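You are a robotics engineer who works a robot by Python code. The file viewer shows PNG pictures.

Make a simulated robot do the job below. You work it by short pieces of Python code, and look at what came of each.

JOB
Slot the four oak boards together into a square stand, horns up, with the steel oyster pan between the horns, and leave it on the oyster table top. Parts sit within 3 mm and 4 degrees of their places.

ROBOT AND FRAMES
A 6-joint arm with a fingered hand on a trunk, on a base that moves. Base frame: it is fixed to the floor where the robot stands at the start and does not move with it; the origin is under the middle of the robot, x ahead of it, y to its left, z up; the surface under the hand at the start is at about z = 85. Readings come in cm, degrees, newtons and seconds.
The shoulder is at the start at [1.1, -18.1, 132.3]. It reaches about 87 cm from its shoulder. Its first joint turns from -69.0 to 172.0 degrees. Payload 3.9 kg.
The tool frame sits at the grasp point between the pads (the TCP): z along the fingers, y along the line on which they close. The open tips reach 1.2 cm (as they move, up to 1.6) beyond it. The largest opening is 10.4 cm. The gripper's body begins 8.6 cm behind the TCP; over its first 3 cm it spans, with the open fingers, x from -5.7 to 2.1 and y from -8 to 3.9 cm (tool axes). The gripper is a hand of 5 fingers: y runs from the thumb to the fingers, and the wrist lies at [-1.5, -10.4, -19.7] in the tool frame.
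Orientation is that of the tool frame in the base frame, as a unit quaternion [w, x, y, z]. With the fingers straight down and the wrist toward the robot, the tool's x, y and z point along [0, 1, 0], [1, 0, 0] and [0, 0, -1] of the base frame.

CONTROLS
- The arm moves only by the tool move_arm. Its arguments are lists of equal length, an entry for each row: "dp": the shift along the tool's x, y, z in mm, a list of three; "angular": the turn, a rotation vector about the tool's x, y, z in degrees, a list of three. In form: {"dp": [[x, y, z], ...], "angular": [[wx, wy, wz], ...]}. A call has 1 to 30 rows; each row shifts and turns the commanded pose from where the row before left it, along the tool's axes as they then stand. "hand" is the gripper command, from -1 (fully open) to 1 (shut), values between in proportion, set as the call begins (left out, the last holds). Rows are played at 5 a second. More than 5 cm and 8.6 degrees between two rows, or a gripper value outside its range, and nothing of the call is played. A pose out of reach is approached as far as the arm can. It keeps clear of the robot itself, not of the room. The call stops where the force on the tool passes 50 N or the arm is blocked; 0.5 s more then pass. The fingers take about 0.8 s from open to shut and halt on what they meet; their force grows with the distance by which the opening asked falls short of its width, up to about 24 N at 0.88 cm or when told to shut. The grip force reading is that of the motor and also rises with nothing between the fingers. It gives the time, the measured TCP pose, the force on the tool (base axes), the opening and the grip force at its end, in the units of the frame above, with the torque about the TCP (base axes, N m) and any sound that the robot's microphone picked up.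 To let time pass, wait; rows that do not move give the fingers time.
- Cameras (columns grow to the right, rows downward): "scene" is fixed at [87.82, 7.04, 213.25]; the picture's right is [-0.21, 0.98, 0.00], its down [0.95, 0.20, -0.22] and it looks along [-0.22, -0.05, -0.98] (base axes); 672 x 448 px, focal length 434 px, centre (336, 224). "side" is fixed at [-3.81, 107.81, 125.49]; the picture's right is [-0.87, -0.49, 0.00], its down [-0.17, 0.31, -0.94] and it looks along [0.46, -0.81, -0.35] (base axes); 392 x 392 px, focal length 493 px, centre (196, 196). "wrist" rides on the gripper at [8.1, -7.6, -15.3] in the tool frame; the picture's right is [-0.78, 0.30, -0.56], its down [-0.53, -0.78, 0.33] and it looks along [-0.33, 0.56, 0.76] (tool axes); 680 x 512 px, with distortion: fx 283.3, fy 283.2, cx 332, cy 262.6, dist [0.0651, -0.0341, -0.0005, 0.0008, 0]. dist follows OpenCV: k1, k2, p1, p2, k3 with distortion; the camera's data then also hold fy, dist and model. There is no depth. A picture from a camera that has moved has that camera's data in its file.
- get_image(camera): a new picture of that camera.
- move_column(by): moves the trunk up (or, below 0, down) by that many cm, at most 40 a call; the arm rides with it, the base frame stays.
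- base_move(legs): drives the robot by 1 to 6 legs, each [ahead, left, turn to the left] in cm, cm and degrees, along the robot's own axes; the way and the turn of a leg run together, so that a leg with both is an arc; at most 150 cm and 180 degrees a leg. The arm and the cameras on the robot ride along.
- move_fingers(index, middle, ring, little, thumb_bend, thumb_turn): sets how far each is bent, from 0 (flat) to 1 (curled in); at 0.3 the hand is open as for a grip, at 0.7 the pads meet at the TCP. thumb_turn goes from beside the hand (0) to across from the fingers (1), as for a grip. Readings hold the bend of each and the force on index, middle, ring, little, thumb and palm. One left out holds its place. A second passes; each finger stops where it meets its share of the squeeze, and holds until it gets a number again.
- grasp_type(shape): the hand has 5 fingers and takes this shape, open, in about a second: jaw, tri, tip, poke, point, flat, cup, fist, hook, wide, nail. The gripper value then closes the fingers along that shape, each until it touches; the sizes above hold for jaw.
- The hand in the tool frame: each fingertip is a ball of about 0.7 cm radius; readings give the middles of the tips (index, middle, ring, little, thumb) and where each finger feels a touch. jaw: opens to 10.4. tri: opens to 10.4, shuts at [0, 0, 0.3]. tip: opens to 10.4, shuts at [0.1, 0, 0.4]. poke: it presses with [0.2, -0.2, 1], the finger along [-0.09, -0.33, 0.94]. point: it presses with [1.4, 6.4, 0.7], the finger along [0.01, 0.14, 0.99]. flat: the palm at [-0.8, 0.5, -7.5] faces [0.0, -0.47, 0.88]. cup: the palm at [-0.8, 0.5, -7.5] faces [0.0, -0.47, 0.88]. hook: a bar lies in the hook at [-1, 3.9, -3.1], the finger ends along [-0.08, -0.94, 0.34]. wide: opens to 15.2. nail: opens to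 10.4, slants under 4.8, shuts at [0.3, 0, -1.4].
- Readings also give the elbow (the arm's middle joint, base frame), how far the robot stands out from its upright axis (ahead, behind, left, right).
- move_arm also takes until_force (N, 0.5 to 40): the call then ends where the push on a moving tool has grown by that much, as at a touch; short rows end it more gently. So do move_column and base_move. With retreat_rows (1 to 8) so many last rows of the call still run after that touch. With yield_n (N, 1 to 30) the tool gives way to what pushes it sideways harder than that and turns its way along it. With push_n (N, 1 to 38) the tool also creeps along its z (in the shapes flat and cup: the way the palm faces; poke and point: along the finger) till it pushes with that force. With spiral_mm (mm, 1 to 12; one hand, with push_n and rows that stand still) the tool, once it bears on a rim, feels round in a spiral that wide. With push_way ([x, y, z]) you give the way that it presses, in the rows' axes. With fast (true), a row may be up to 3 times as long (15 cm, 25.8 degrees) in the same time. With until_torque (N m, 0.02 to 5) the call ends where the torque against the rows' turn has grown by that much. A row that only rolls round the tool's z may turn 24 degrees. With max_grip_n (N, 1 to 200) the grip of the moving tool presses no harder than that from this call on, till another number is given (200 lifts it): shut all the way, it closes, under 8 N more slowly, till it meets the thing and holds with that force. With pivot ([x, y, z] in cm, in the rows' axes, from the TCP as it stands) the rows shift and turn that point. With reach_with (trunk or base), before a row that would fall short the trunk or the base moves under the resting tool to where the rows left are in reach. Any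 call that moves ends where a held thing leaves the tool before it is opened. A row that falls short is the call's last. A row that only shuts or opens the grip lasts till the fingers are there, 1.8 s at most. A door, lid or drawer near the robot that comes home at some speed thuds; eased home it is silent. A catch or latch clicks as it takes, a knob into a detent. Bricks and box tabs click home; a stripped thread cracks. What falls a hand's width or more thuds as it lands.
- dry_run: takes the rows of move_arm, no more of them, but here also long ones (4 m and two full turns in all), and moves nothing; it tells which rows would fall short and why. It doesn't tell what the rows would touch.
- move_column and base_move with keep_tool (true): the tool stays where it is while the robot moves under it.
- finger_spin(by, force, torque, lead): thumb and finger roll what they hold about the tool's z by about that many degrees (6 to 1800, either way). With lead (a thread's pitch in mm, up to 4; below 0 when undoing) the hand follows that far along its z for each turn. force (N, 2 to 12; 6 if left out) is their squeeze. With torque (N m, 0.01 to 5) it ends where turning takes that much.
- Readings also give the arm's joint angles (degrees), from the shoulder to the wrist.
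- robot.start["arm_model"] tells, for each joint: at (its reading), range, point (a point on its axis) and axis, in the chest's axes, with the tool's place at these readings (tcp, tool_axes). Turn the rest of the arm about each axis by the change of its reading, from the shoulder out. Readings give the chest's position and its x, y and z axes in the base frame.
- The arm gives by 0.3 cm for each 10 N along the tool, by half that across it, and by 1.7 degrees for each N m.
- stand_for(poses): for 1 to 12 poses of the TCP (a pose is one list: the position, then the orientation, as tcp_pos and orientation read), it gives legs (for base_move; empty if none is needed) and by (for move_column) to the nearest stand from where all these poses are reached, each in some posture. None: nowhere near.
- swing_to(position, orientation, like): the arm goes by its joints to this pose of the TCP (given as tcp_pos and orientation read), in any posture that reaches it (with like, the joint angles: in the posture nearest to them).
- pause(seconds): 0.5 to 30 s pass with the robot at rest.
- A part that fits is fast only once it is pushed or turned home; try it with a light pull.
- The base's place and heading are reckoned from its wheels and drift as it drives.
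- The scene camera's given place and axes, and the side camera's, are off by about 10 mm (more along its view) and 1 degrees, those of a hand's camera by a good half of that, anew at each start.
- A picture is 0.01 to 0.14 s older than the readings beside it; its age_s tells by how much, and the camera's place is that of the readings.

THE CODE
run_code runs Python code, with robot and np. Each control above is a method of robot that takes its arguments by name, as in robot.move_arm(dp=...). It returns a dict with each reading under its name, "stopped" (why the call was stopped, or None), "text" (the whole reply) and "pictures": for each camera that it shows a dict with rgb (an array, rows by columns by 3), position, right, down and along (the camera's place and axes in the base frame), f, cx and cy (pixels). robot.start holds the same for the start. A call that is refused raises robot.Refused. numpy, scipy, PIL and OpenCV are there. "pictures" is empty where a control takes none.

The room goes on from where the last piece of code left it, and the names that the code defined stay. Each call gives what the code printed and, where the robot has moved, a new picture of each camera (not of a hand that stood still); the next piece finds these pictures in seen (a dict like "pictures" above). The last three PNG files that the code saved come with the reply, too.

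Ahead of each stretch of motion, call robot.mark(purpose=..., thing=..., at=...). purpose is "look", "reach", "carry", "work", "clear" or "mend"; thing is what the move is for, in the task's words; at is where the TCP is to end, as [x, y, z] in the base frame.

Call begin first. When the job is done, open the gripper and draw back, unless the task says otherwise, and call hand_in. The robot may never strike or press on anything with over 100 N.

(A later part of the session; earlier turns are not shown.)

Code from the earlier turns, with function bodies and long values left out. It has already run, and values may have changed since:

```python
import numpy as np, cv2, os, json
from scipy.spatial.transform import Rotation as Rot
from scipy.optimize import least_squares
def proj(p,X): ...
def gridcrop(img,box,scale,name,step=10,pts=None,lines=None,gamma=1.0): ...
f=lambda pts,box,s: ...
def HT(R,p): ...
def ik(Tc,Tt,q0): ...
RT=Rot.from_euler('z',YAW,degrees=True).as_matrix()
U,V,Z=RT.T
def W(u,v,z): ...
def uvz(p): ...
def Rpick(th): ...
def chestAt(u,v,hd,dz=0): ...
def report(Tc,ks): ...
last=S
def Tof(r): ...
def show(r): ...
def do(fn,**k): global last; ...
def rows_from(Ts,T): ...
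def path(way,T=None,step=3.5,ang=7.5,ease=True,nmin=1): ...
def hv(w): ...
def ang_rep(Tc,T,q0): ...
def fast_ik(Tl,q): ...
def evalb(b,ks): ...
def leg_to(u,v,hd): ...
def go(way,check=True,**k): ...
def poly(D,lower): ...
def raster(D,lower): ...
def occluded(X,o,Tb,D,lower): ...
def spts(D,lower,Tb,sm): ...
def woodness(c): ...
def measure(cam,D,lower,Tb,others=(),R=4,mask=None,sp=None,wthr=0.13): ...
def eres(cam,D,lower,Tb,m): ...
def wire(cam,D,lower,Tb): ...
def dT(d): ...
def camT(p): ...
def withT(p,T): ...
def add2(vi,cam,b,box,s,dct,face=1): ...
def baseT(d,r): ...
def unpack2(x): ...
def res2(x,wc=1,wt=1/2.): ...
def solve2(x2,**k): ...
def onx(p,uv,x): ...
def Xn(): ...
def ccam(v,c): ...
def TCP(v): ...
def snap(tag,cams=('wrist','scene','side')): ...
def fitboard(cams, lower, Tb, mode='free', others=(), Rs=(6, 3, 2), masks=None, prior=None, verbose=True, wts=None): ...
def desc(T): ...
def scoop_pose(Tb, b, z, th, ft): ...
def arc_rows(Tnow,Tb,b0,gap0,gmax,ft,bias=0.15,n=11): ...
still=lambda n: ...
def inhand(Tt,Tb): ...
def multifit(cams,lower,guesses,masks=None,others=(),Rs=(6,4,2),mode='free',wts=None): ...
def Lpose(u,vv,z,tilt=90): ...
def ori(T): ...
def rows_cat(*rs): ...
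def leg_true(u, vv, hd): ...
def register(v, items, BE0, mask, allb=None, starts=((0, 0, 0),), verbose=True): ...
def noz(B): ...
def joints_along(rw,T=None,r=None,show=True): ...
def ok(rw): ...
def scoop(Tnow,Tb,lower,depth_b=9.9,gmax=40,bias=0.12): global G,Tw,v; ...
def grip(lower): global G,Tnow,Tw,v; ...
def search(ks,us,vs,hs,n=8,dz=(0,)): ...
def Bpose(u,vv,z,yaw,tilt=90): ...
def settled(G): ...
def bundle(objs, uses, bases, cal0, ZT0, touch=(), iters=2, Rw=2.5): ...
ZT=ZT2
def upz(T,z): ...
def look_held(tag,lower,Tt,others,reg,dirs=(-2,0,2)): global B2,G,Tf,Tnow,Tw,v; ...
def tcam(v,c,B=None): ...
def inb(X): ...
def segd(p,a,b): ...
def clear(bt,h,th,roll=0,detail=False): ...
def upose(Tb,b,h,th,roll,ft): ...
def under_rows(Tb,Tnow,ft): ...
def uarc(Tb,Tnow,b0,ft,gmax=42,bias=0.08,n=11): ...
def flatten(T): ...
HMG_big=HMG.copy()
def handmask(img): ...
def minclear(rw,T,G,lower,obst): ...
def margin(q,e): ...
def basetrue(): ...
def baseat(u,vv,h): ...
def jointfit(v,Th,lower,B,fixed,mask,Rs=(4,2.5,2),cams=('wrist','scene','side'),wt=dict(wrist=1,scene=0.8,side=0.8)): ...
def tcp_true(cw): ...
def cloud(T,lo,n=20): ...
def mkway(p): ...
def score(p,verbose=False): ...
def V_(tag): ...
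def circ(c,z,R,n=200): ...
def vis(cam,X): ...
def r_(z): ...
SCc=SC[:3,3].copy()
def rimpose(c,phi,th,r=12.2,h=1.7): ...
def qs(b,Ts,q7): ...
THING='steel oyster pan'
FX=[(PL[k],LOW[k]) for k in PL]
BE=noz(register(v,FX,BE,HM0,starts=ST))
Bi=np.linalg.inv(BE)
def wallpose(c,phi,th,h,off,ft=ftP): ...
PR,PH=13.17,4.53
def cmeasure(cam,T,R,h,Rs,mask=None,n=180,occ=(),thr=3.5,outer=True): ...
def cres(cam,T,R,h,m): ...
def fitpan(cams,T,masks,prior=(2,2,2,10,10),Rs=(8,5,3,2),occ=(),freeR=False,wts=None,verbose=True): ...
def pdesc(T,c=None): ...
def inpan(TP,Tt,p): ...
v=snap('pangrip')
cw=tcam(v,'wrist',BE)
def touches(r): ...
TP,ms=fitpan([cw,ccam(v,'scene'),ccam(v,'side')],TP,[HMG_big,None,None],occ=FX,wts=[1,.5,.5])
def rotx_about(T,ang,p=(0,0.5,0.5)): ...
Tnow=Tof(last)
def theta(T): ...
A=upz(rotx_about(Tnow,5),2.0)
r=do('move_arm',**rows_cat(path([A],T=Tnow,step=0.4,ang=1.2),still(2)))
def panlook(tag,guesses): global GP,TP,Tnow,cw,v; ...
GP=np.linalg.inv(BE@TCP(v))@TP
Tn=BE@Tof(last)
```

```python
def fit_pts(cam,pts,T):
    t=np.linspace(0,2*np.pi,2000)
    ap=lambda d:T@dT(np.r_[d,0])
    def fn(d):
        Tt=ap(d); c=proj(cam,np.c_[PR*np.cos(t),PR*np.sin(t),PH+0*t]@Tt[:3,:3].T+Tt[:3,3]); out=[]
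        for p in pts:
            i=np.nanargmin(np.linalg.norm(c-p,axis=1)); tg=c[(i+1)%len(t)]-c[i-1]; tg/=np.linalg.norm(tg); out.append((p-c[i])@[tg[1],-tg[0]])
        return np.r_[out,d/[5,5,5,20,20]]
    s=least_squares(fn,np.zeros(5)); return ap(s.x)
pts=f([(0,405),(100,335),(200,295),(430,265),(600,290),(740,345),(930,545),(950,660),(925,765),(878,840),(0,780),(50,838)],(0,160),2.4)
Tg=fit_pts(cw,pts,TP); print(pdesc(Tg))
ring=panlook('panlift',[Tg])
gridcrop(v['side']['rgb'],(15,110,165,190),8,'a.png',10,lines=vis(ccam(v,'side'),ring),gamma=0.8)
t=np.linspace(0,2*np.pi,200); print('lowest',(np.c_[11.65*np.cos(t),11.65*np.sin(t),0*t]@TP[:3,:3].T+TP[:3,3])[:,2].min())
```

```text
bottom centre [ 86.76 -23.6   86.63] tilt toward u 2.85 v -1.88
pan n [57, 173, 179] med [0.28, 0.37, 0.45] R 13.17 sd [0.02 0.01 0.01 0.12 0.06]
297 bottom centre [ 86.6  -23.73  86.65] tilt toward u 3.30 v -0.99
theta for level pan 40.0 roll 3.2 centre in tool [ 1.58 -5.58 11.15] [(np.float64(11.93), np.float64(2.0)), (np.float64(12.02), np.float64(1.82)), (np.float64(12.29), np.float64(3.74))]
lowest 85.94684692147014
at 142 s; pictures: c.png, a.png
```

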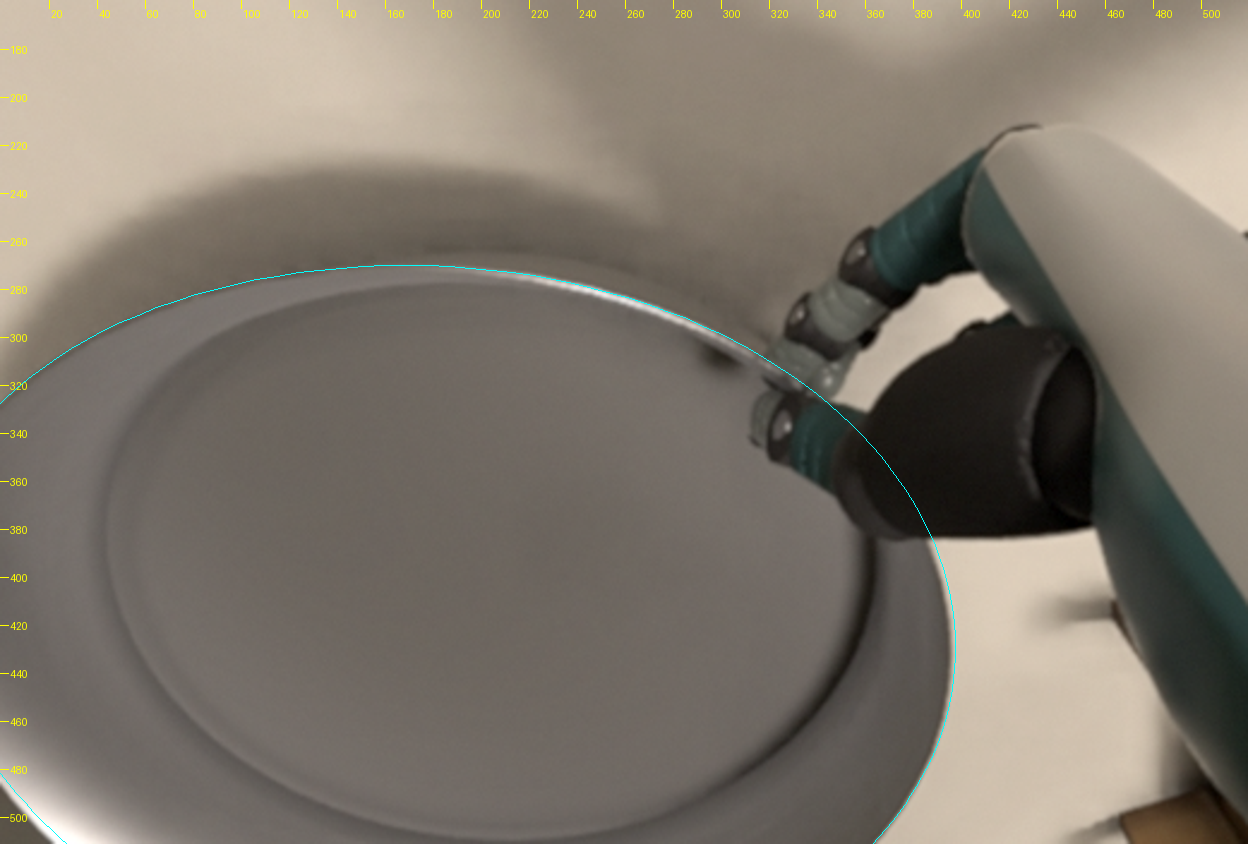

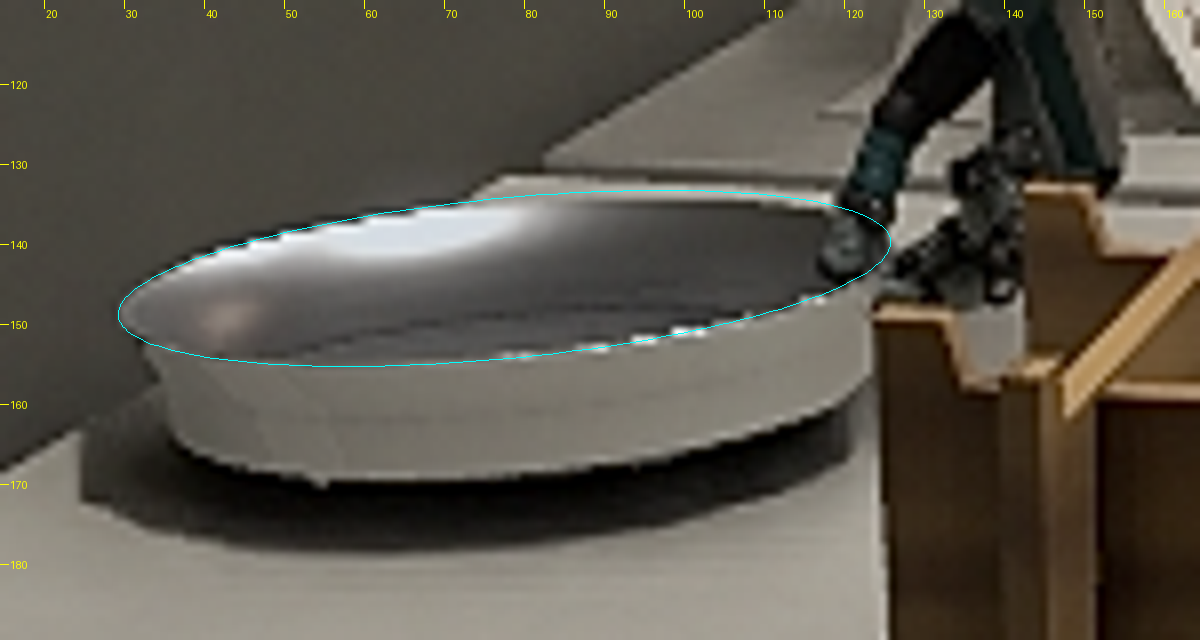

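```python
img0=v['wrist']['rgb'].copy(); GP0=GP.copy()
r=do('pause',seconds=1.5); print([l for l in r['text'].split('\n') if 'touch' in l or 'mean' in l],r['fingertips'])
ring=panlook('panhold',[TP])
Tw_,_=fitpan([cw],TP,[HMG_big],Rs=(3,2)); print('wrist',pdesc(Tw_))
Tf_,_=fitpan([ccam(v,'scene'),ccam(v,'side')],TP,[None,None],occ=FX,Rs=(5,3)); print('fixed',pdesc(Tf_))
dimg=np.clip(128+3*(v['wrist']['rgb'].astype(int)-img0.astype(int)),0,255).astype(np.uint8); gridcrop(dimg,(0,160,520,512),2,'a.png',20)
```

```text
stop: None | t 143.7 uvz [ 77.66 -28.13  89.93] F [-0.3, -0.1, -5.6] M [-0.57, 0.46, -0.01] gap 0.07 grip 23.7 ff [18.8, 13.2, 0.0, 0.0, 29.0, 0.0] q [32.4, 34.2, 0.0, 60.3, 32.6, -86.3, 156.9]
['mean force: [0.06, -0.06, -5.54]', 'touch: [[0.81, 0.61, 1.01], [-0.47, 0.32, 0.8], -, -, [0.08, -0.57, -0.82]]'] [[0.55, 0.73, 0.37], [-0.92, 0.6, 0.11], [-2.68, -0.37, -6.51], [-3.66, -0.6, -7.06], [0.11, -0.69, 0.32]]
pan n [57, 177, 179] med [0.15, 0.31, 0.27] R 13.17 sd [0.01 0.01 0.01 0.1  0.05]
337 bottom centre [ 86.44 -23.59  86.33] tilt toward u 4.56 v -1.52
theta for level pan 39.4 roll 4.4 centre in tool [ 1.5  -5.36 11.39] [(np.float64(11.83), np.float64(1.93)), (np.float64(11.98), np.float64(2.19)), (np.float64(12.59), np.float64(3.94))]
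pan n [58] med [0.1] R 13.17 sd [0.01 0.01 0.01 0.11 0.06]
wrist bottom centre [ 86.46 -23.57  86.33] tilt toward u 4.65 v -1.69
pan n [175, 180] med [0.14, 0.21] R 13.17 sd [0.01 0.01 0.01 0.08 0.08]
fixed bottom centre [ 86.34 -23.59  86.27] tilt toward u 4.20 v -1.87
at 144 s; pictures: scene, wrist, side, c.png, a.png
```

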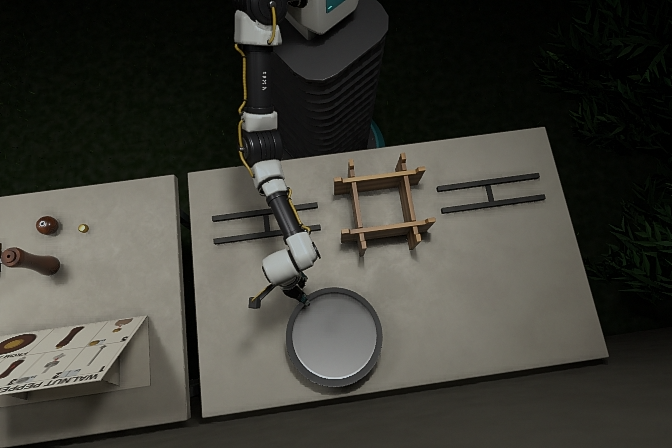

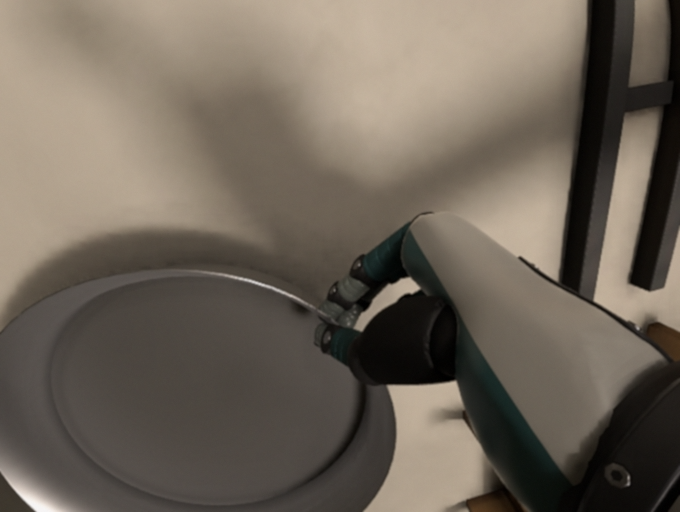

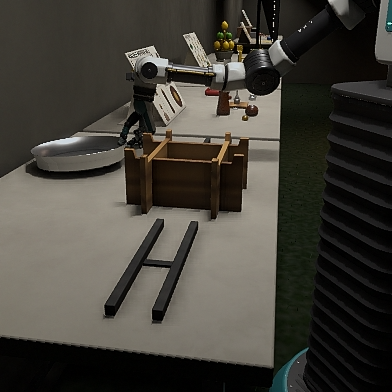

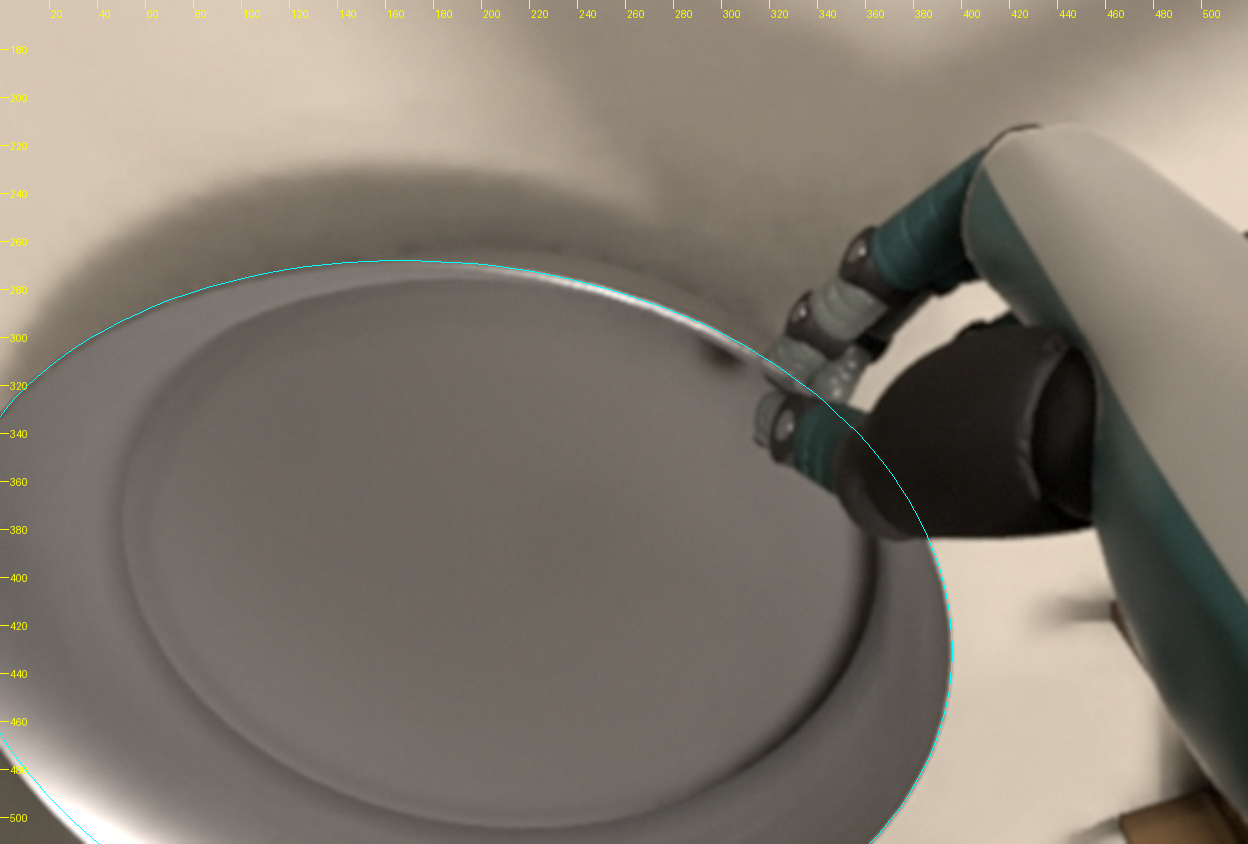

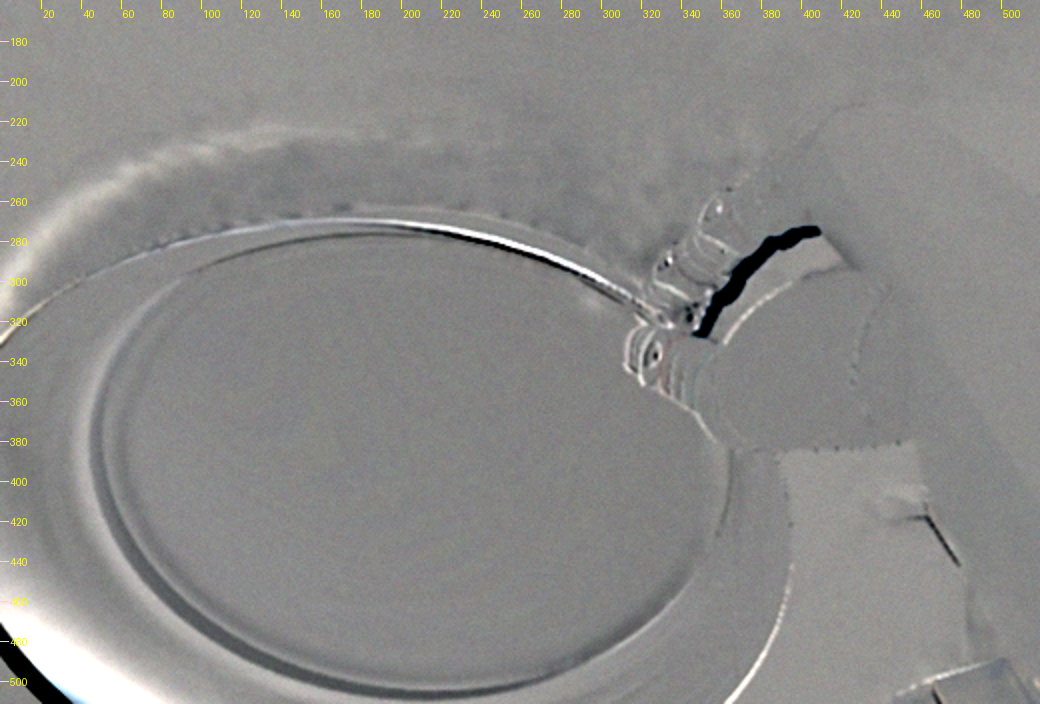

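```python
img0=v['wrist']['rgb'].copy(); GP1=GP.copy()
r=do('pause',seconds=2.0); print([l for l in r['text'].split('\n') if 'touch' in l or 'mean' in l],r['fingertips'])
ring=panlook('panhold2',[TP])
Tw_,_=fitpan([cw],TP,[HMG_big],Rs=(3,2)); print('wrist',pdesc(Tw_))
print('lowest',(np.c_[11.65*np.cos(t),11.65*np.sin(t),0*t]@TP[:3,:3].T+TP[:3,3])[:,2].min())
dimg=np.clip(128+3*(v['wrist']['rgb'].astype(int)-img0.astype(int)),0,255).astype(np.uint8); gridcrop(dimg,(0,160,520,512),2,'a.png',20)
```

```text
stop: None | t 145.7 uvz [ 77.68 -28.14  89.94] F [0.0, 0.6, -5.8] M [-0.46, 0.26, -0.02] gap 0.01 grip 23.8 ff [12.9, 42.1, 0.1, 0.0, 26.8, 0.1] q [32.2, 34.2, 0.0, 60.5, 32.7, -86.1, 157.0]
['mean force: [0.0, 0.12, -4.76]', 'touch: [[0.98, 0.4, 0.75], [-0.78, 0.42, 0.81], -, -, [0.11, -0.49, -0.91]]'] [[1.01, 0.84, 0.5], [-0.82, 0.68, 0.2], [-2.68, -0.37, -6.51], [-3.66, -0.6, -7.06], [0.13, -0.49, 0.35]]
pan n [36, 144, 139] med [0.43, 0.55, 0.47] R 13.17 sd [0.03 0.02 0.02 0.15 0.09]
173 bottom centre [ 86.21 -24.46  86.34] tilt toward u 3.95 v 3.00
theta for level pan 36.8 roll 0.4 centre in tool [ 1.88 -4.86 10.78] [(np.float64(11.22), np.float64(1.78)), (np.float64(11.47), np.float64(1.72)), (np.float64(12.12), np.float64(3.48))]
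pan n [44] med [0.13] R 13.17 sd [0.02 0.02 0.02 0.13 0.09]
wrist bottom centre [ 86.09 -24.61  86.43] tilt toward u 3.78 v 3.46
lowest 85.32854020211404
at 146 s; pictures: scene, wrist, side, c.png, a.png
```

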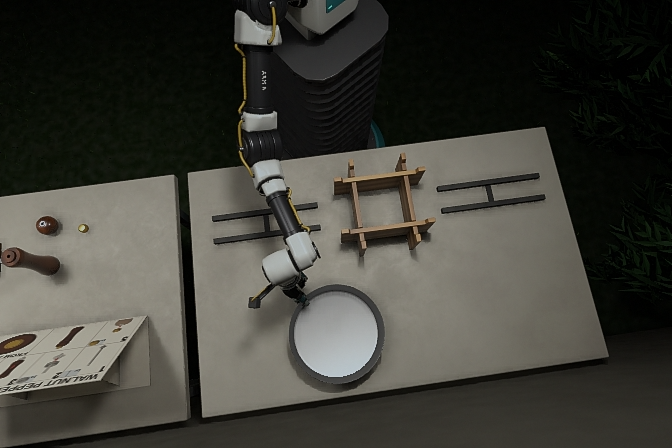

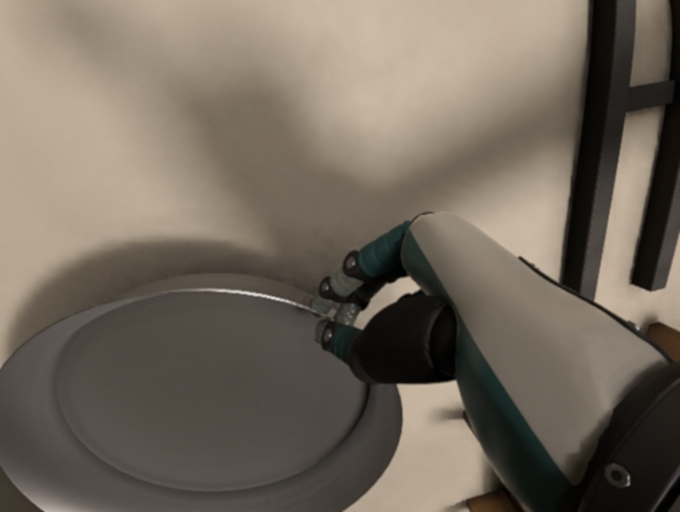

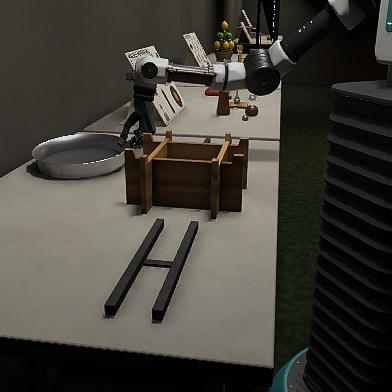

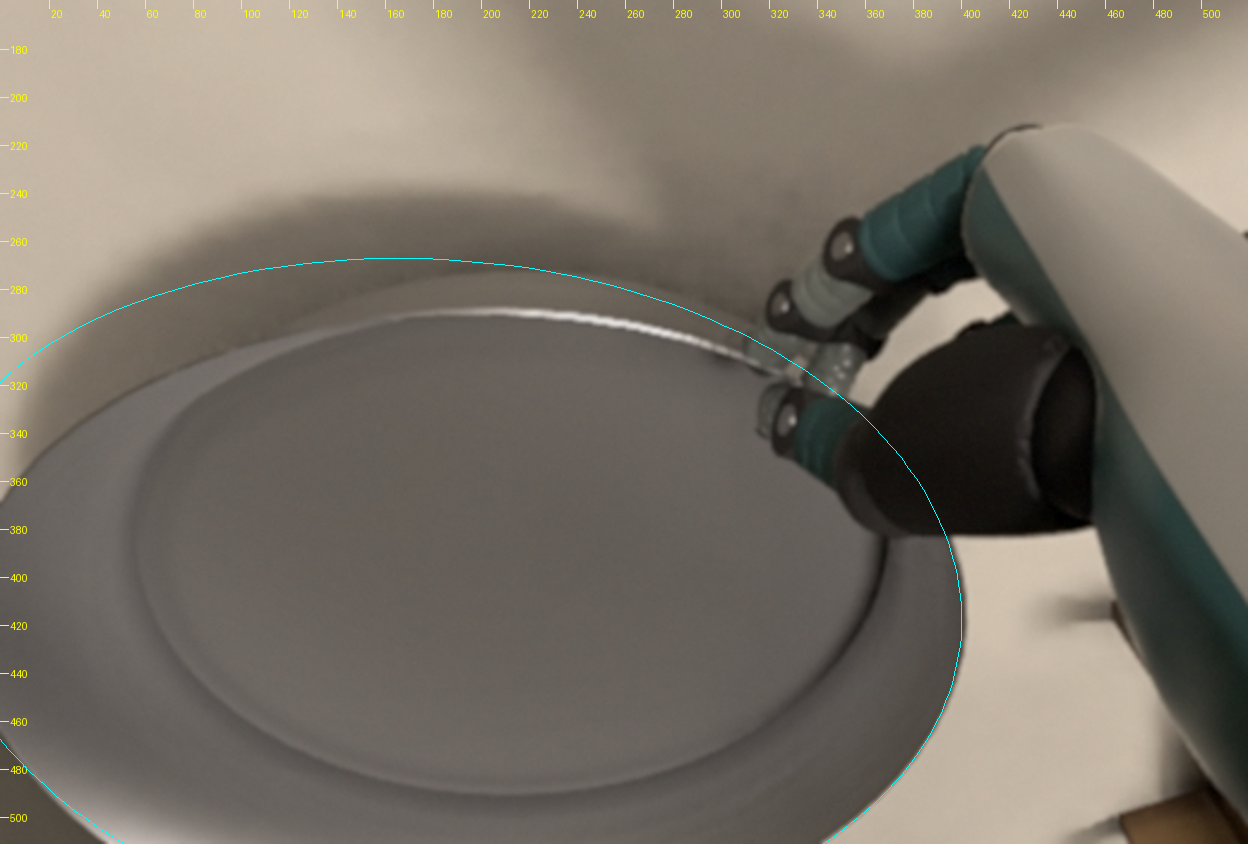

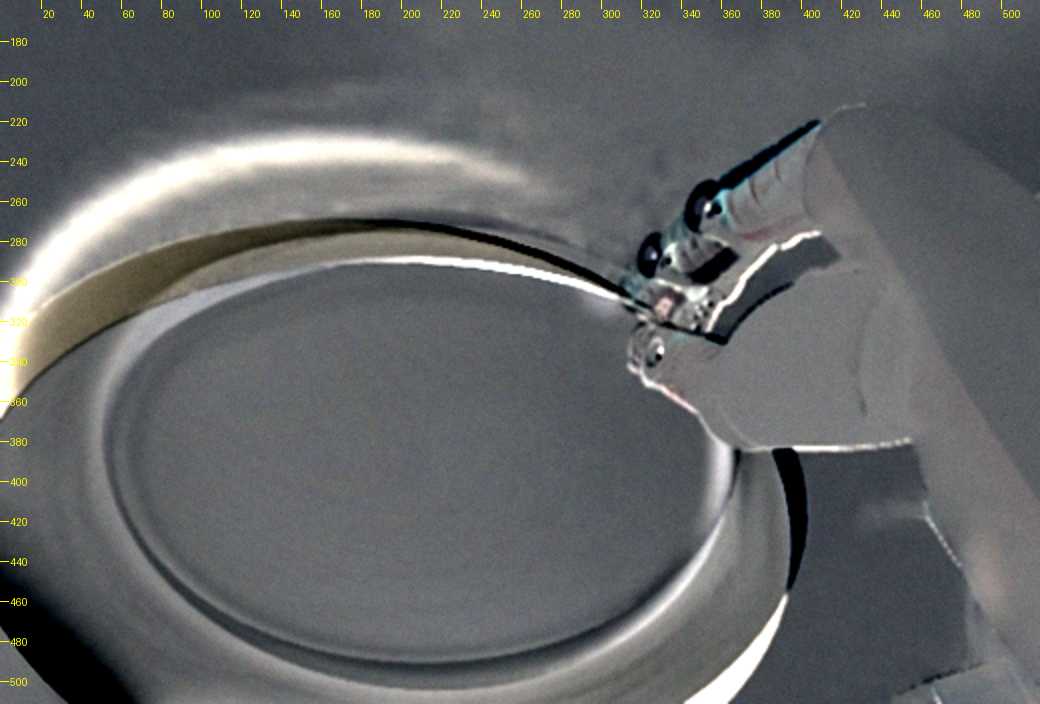

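```python
pts=f([(0,500),(100,405),(220,347),(480,308),(620,322),(740,358),(950,540),(966,610),(940,720),(880,795),(0,740),(100,835)],(0,160),2.4)
Tg=fit_pts(cw,pts,TP); print(pdesc(Tg))
ring=panlook('panhold2',[Tg])
bot=(np.c_[11.65*np.cos(t),11.65*np.sin(t),0*t]@TP[:3,:3].T+TP[:3,3]); print('lowest',bot[:,2].min(),'highest',bot[:,2].max())
print(theta(Tnow),[inpan(TP,BE@Tnow,p) for p in [last['fingertips'][i] for i in (0,1,4)]])
gridcrop(v['wrist']['rgb'],(280,240,400,360),10,'a.png',10,gamma=0.55)
```

```text
bottom centre [ 86.09 -23.13  85.95] tilt toward u 1.31 v 3.97
pan n [70, 176, 175] med [0.28, 0.46, 0.47] R 13.17 sd [0.02 0.01 0.01 0.1  0.05]
282 bottom centre [ 85.95 -23.17  85.98] tilt toward u 1.01 v 4.27
theta for level pan 38.2 roll -2.5 centre in tool [ 0.73 -5.02 11.5 ] [(np.float64(11.81), np.float64(2.37)), (np.float64(11.85), np.float64(2.39)), (np.float64(12.56), np.float64(4.13))]
lowest 85.08847682498075 highest 86.87208619642557
41.71853389674675 [(np.float64(12.27), np.float64(2.17)), (np.float64(12.49), np.float64(2.56)), (np.float64(11.57), np.float64(3.35))]
at 146 s; pictures: c.png, a.png
```

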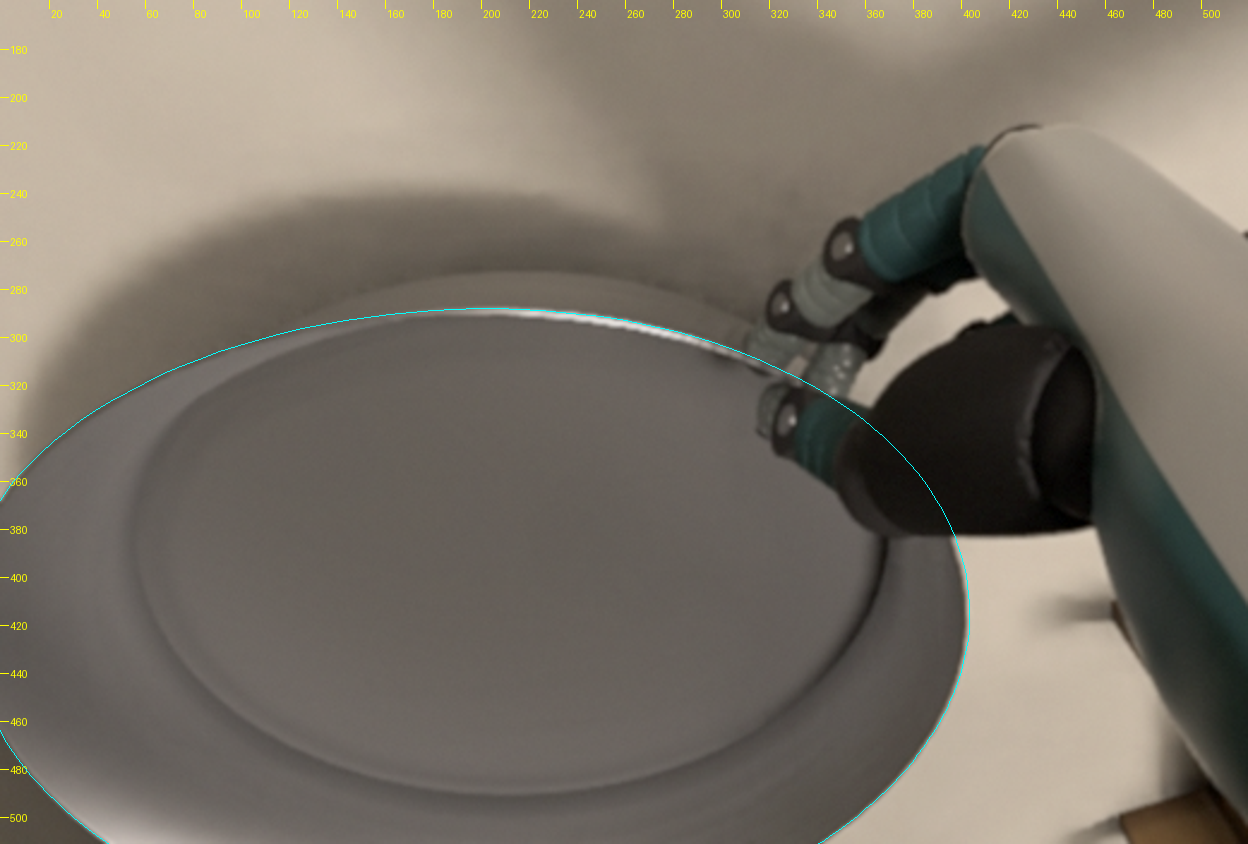

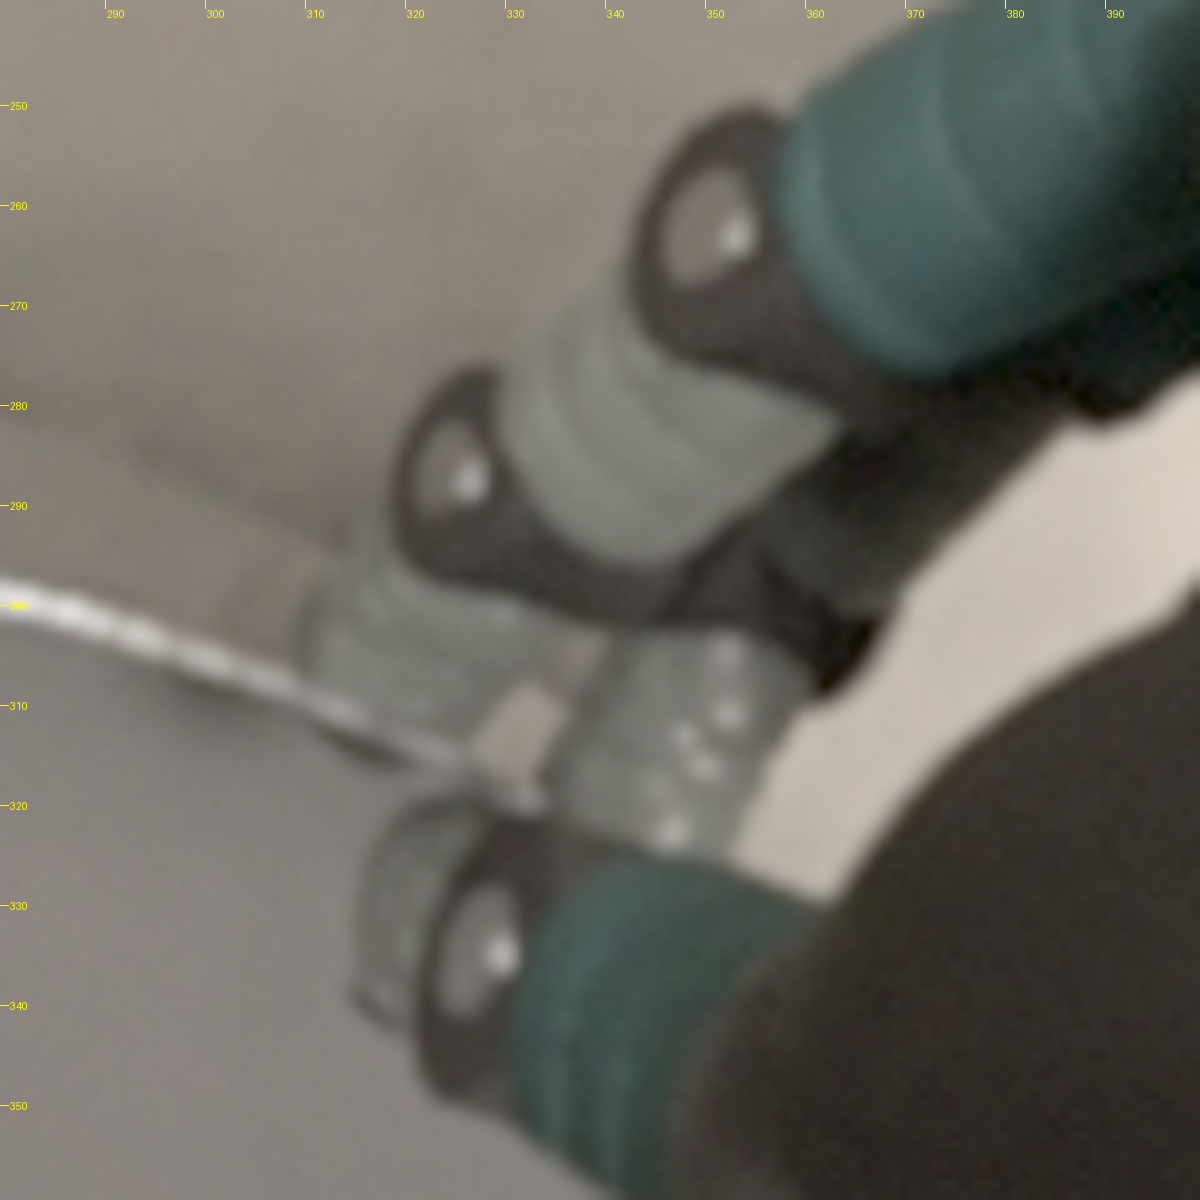

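```python
import inspect
ring=panlook('ctx2a',[TP])
from PIL import Image
Image.fromarray(v['scene']['rgb']).resize((1344,896),Image.LANCZOS).save('a.png')
Image.fromarray(v['side']['rgb']).resize((980,980),Image.LANCZOS).save('b.png')
print(uvz((BE@Tnow)[:3,3]),theta(Tnow))
```

```text
pan n [70, 177, 175] med [0.27, 0.46, 0.48] R 13.17 sd [0.02 0.01 0.01 0.1  0.05]
280 bottom centre [ 85.95 -23.17  85.98] tilt toward u 1.01 v 4.27
theta for level pan 38.2 roll -2.5 centre in tool [ 0.73 -5.02 11.5 ] [(np.float64(11.81), np.float64(2.37)), (np.float64(11.85), np.float64(2.39)), (np.float64(12.57), np.float64(4.13))]
[ 76.40612289 -30.35984984  89.88180206] 41.71721313075206
at 146 s; pictures: c.png, a.png, b.png
```

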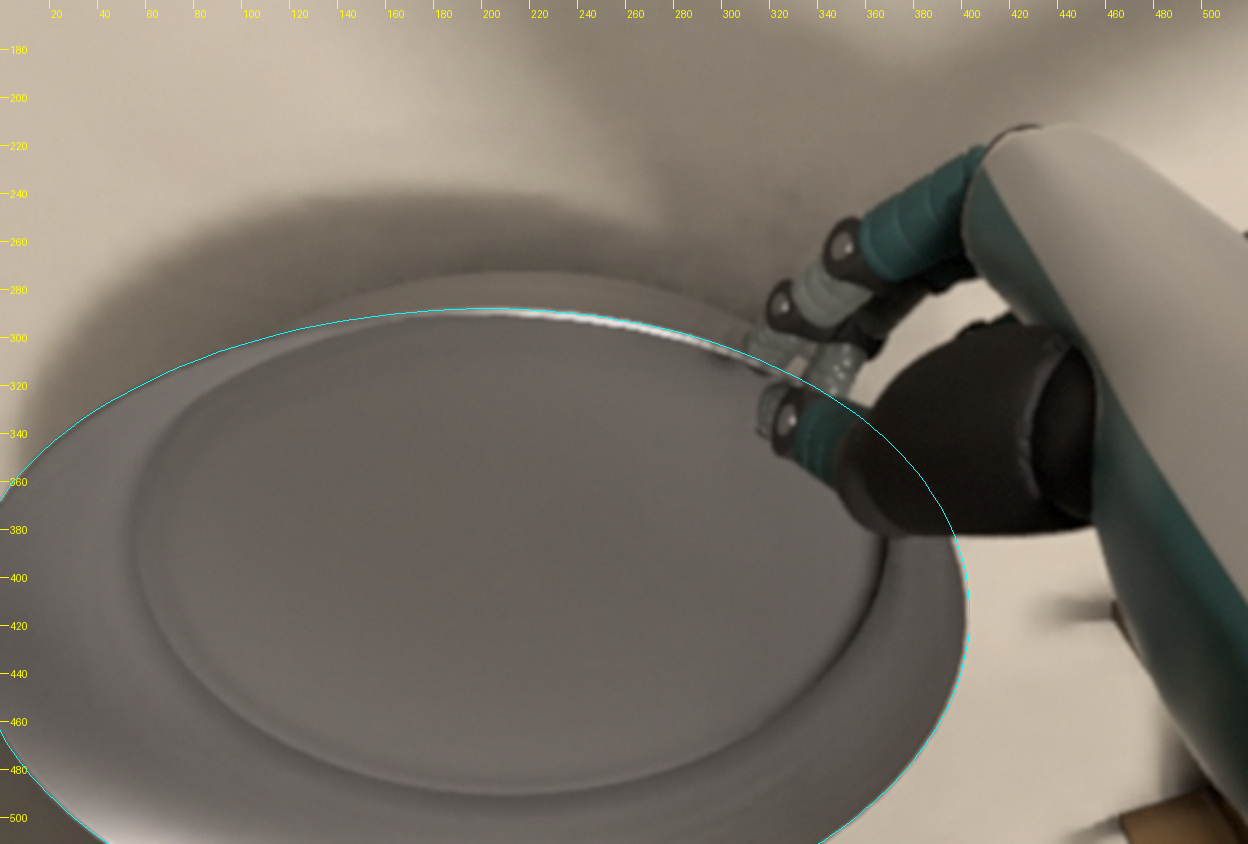

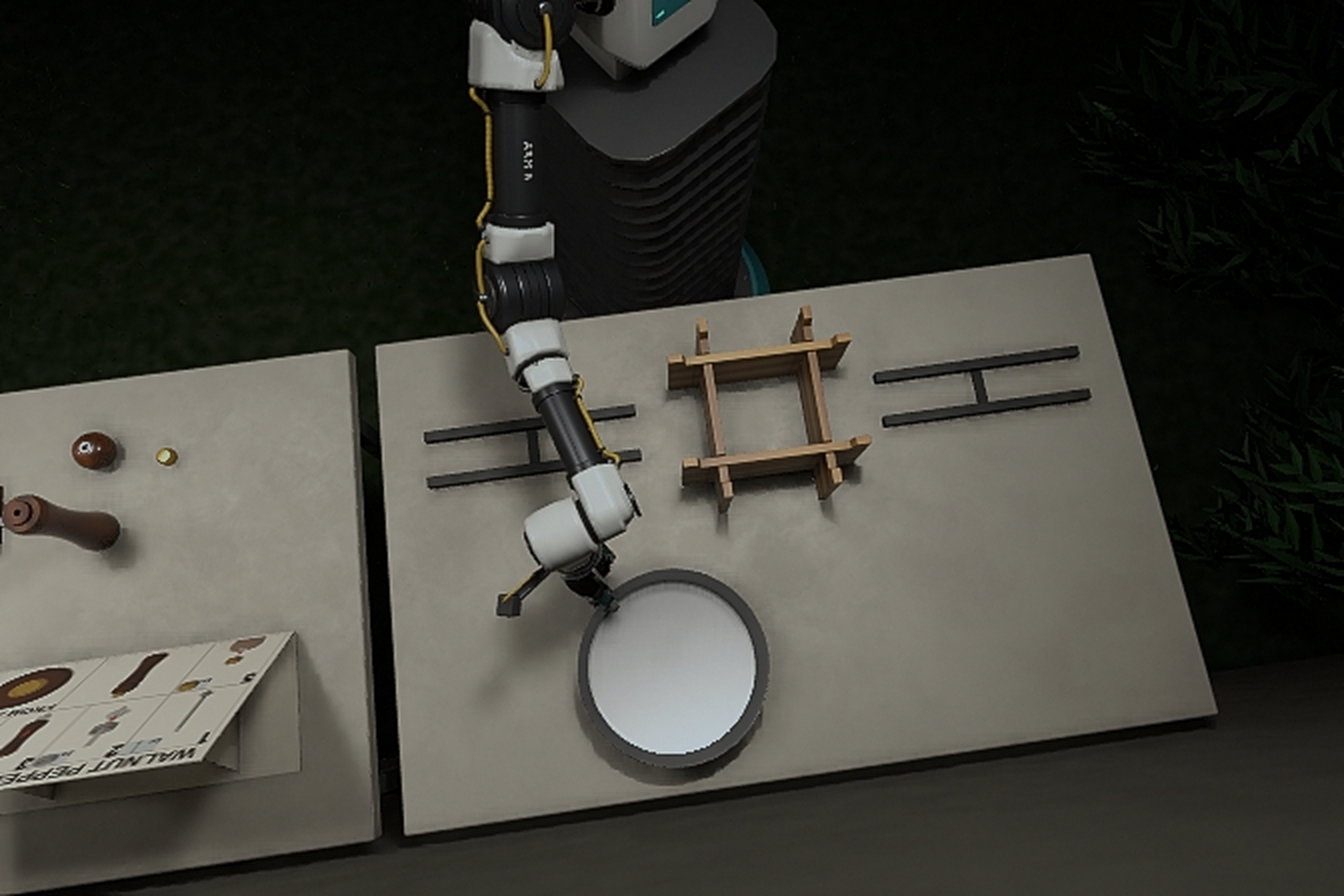

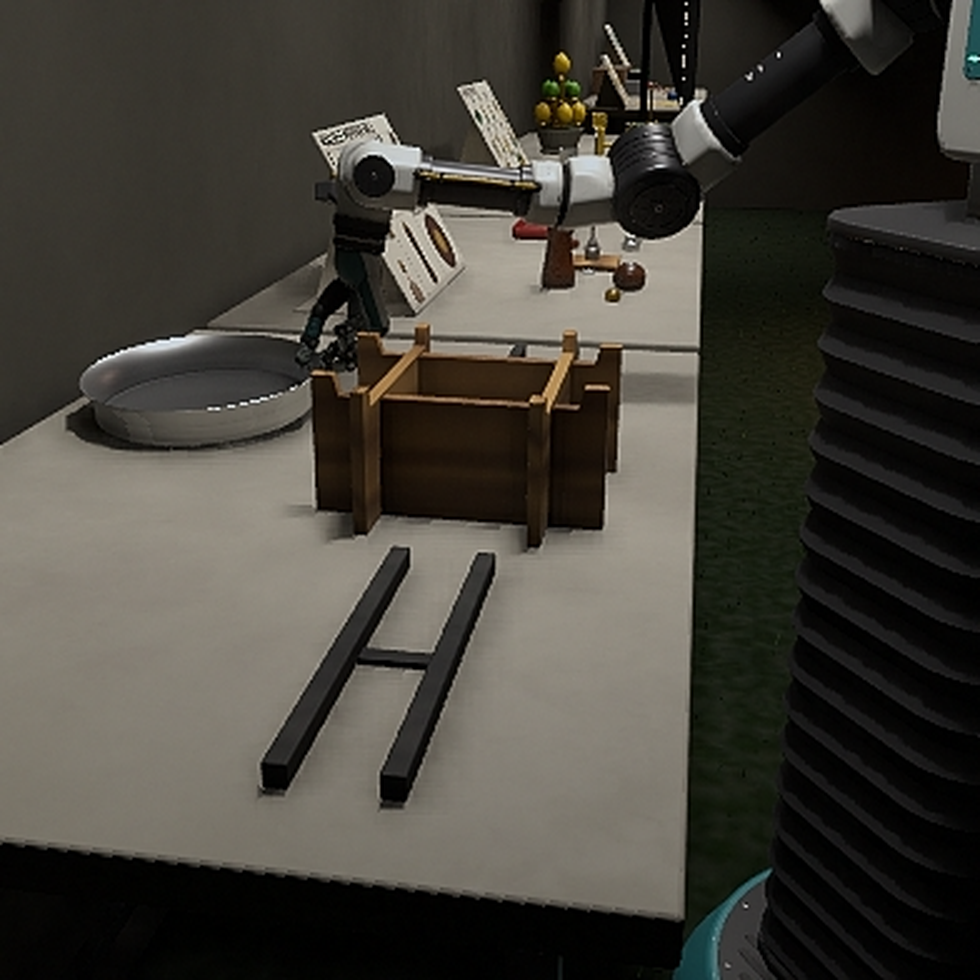

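```python
Tn=Tof(last); Tt=BE@Tn
ft=np.array(last['fingertips']); print([inpan(TP,Tt,p) for p in ft])
# pan flat: rotate about far contact
n=TP[:3,2]; dn=-(Z-n*(n@Z)); dn/=np.linalg.norm(dn)   # in-plane downhill direction
far=TP[:3,3]+dn*11.65; print('far',uvz(far))
ax=np.cross(n,Z); ang=np.arcsin(np.linalg.norm(ax)); ax/=np.linalg.norm(ax)
Rf=HT(np.eye(3),far)@HT(Rot.from_rotvec(ax*ang).as_matrix(),np.zeros(3))@HT(np.eye(3),-far)
TPf=Rf@TP; print(pdesc(TPf))
Tf=Rf@Tt; print(uvz(Tf[:3,3]),theta(Tf), np.degrees(np.arcsin(Tf[2,0])))
PC3=TPf[:3,3].copy(); PC3[2]=ZT
d=uvz(Tf[:3,3])-uvz(PC3); PHI3=np.degrees(np.arctan2(d[1],d[0]))%360; print('phi',PHI3, 'hand heading', (np.degrees(np.arctan2(*(RT.T@-Tt[:3,2])[[1,0]]))%360), 'x heading',(np.degrees(np.arctan2(*(RT.T@Tt[:3,0])[[1,0]]))%360))
# lay-flat target
pf=(Tf@np.r_[0.1,0.2,0.4,1])[:3]
R1=Rot.from_euler('z',220-90,degrees=True).as_matrix()@Rpick(48)
T1=HT(R1,pf-R1@np.array([0.1,0.2,0.4])-Z*(0.15+TPf[2,3]-ZT))
print(uvz(T1[:3,3]), np.degrees(Rot.from_matrix(Tt[:3,:3].T@R1).as_rotvec()).round(1))
rw=path([Bi@T1],nmin=6,ease=False); print(ok(rw)); print(np.round(joints_along(rw)[-1],0))
ft2=np.array([0.0,1.35,0.43])
for ph in (216,218,220,222):
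  for th in (52,56,60):
    T2=Bi@wallpose(PC3,ph,th,0.75,-0.2,ft2)
    r2=path([Bi@T1,T2],ease=False); print(ph,th,ok(r2),np.round(joints_along(r2)[-1],0))
```

```text
[(np.float64(12.38), np.float64(2.23)), (np.float64(12.6), np.float64(2.62)), (np.float64(17.43), np.float64(7.66)), (np.float64(17.91), np.float64(8.22)), (np.float64(11.69), np.float64(3.4))]
far [ 88.62654356 -11.86587127  85.08872699]
bottom centre [ 85.94 -23.2   85.09] tilt toward u -0.00 v -0.00
[ 76.2358438  -30.71002245  88.3279488 ] 38.05669330777007 -2.45058356064318
phi 217.7203790908651 hand heading 220.47103741824847 x heading 310.5893363999425
[ 76.27940414 -30.6479011   88.12685744] [-6.4  0.3  0.5]
True
q min [ 33.  31.  48.  25. -87. 154.] max [ 40.  34.  59.  32. -86. 156.] end [ 40.  31.  48.  25. -87. 154.]
[ 40.  31.  48.  25. -87. 154.]
q min [ 39.  27.  33.  18. -87. 154.] max [ 48.  31.  49.  26. -84. 155.] end [ 48.  27.  33.  18. -84. 155.]
216 52 True [ 48.  27.  33.  18. -84. 155.]
NOT OK: would fall short: row 3 (row 3: the arm is stretched; short by 0.4 cm and 2.0 degrees; the last pose is in reach with the trunk moved by -15.0 cm; with reach_with the robot looks for a place from which the rows are in reach)
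q min [ 38.  26.  13.  11. -87. 152.] max [ 60.  31.  51.  27. -77. 154.] end [ 60.  26.  13.  11. -77. 152.]
216 56 False [ 60.  26.  13.  11. -77. 152.]
NOT OK: would fall short: row 3 (row 3: the arm is stretched; short by 0.8 cm and 6.0 degrees; the last pose is in reach with the trunk moved by -5.0 cm; with reach_with the robot looks for a place from which the rows are in reach)
q min [ 40.  25.  28.  12. -89. 152.] max [ 52.  31.  48.  25. -84. 154.] end [ 52.  25.  28.  12. -89. 154.]
216 60 False [ 52.  25.  28.  12. -89. 154.]
q min [ 38.  28.  29.  18. -87. 152.] max [ 50.  31.  50.  26. -82. 154.] end [ 50.  28.  29.  18. -82. 152.]
218 52 True [ 50.  28.  29.  18. -82. 152.]
NOT OK: would fall short: row 2 (row 2: the arm is stretched; short by 0.5 cm and 2.0 degrees; the last pose is in reach with the trunk moved by -15.0 cm; with reach_with the robot looks for a place from which the rows are in reach)
q min [ 41.  26.   8.  10. -87. 149.] max [ 62.  30.  46.  24. -75. 153.] end [ 62.  26.   8.  10. -75. 149.]
218 56 False [ 62.  26.   8.  10. -75. 149.]
NOT OK: would fall short: row 3 (row 3: the arm is stretched; short by 0.8 cm and 6.0 degrees; the last pose is in reach with the trunk moved by -20.0 cm; with reach_with the robot looks for a place from which the rows are in reach)
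q min [ 39.  25.  28.  12. -88. 150.] max [ 52.  31.  48.  25. -83. 154.] end [ 52.  25.  28.  12. -88. 151.]
218 60 False [ 52.  25.  28.  12. -88. 151.]
q min [ 38.  28.  24.  17. -87. 148.] max [ 53.  31.  51.  27. -80. 154.] end [ 53.  28.  24.  17. -80. 148.]
220 52 True [ 53.  28.  24.  17. -80. 148.]
NOT OK: would fall short: row 2 (row 2: the arm is stretched; short by 0.6 cm and 3.0 degrees; the last pose is in reach with the trunk moved by -15.0 cm; with reach_with the robot looks for a place from which the rows are in reach)
q min [ 41.  26.   5.  10. -87. 146.] max [ 64.  30.  46.  24. -73. 153.] end [ 64.  26.   5.  10. -73. 146.]
220 56 False [ 64.  26.   5.  10. -73. 146.]
NOT OK: would fall short: row 3 (row 3: the arm is stretched; short by 0.8 cm and 6.0 degrees; the last pose is in reach with the trunk moved by -20.0 cm; with reach_with the robot looks for a place from which the rows are in reach)
q min [ 39.  26.  27.  12. -88. 149.] max [ 53.  31.  48.  26. -83. 154.] end [ 53.  26.  27.  12. -88. 149.]
220 60 False [ 53.  26.  27.  12. -88. 149.]
NOT OK: would fall short: row 2 (row 2: the arm is stretched; short by 0.4 cm and 1.0 degrees; the last pose is in reach with the trunk moved by -15.0 cm; with reach_with the robot looks for a place from which the rows are in reach)
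q min [ 38.  28.  14.  15. -87. 144.] max [ 58.  31.  50.  26. -75. 154.] end [ 58.  28.  14.  15. -75. 144.]
222 52 False [ 58.  28.  14.  15. -75. 144.]
NOT OK: would fall short: row 2 (row 2: the arm is stretched; short by 0.8 cm and 4.0 degrees; the last pose is in reach with the trunk moved by -15.0 cm; with reach_with the robot looks for a place from which the rows are in reach)
q min [ 41.  26.   3.   9. -87. 143.] max [ 65.  30.  45.  24. -72. 153.] end [ 65.  26.   3.   9. -72. 143.]
222 56 False [ 65.  26.   3.   9. -72. 143.]
NOT OK: would fall short: row 3 (row 3: the arm is stretched; short by 1.1 cm and 6.0 degrees; the last pose is in reach with the trunk moved by -20.0 cm; with reach_with the robot looks for a place from which the rows are in reach)
q min [ 39.  26.  25.  11. -87. 146.] max [ 53.  31.  48.  25. -82. 154.] end [ 53.  26.  26.  11. -87. 146.]
222 60 False [ 53.  26.  26.  11. -87. 146.]
at 146 s; pictures: scene, wrist, side
```

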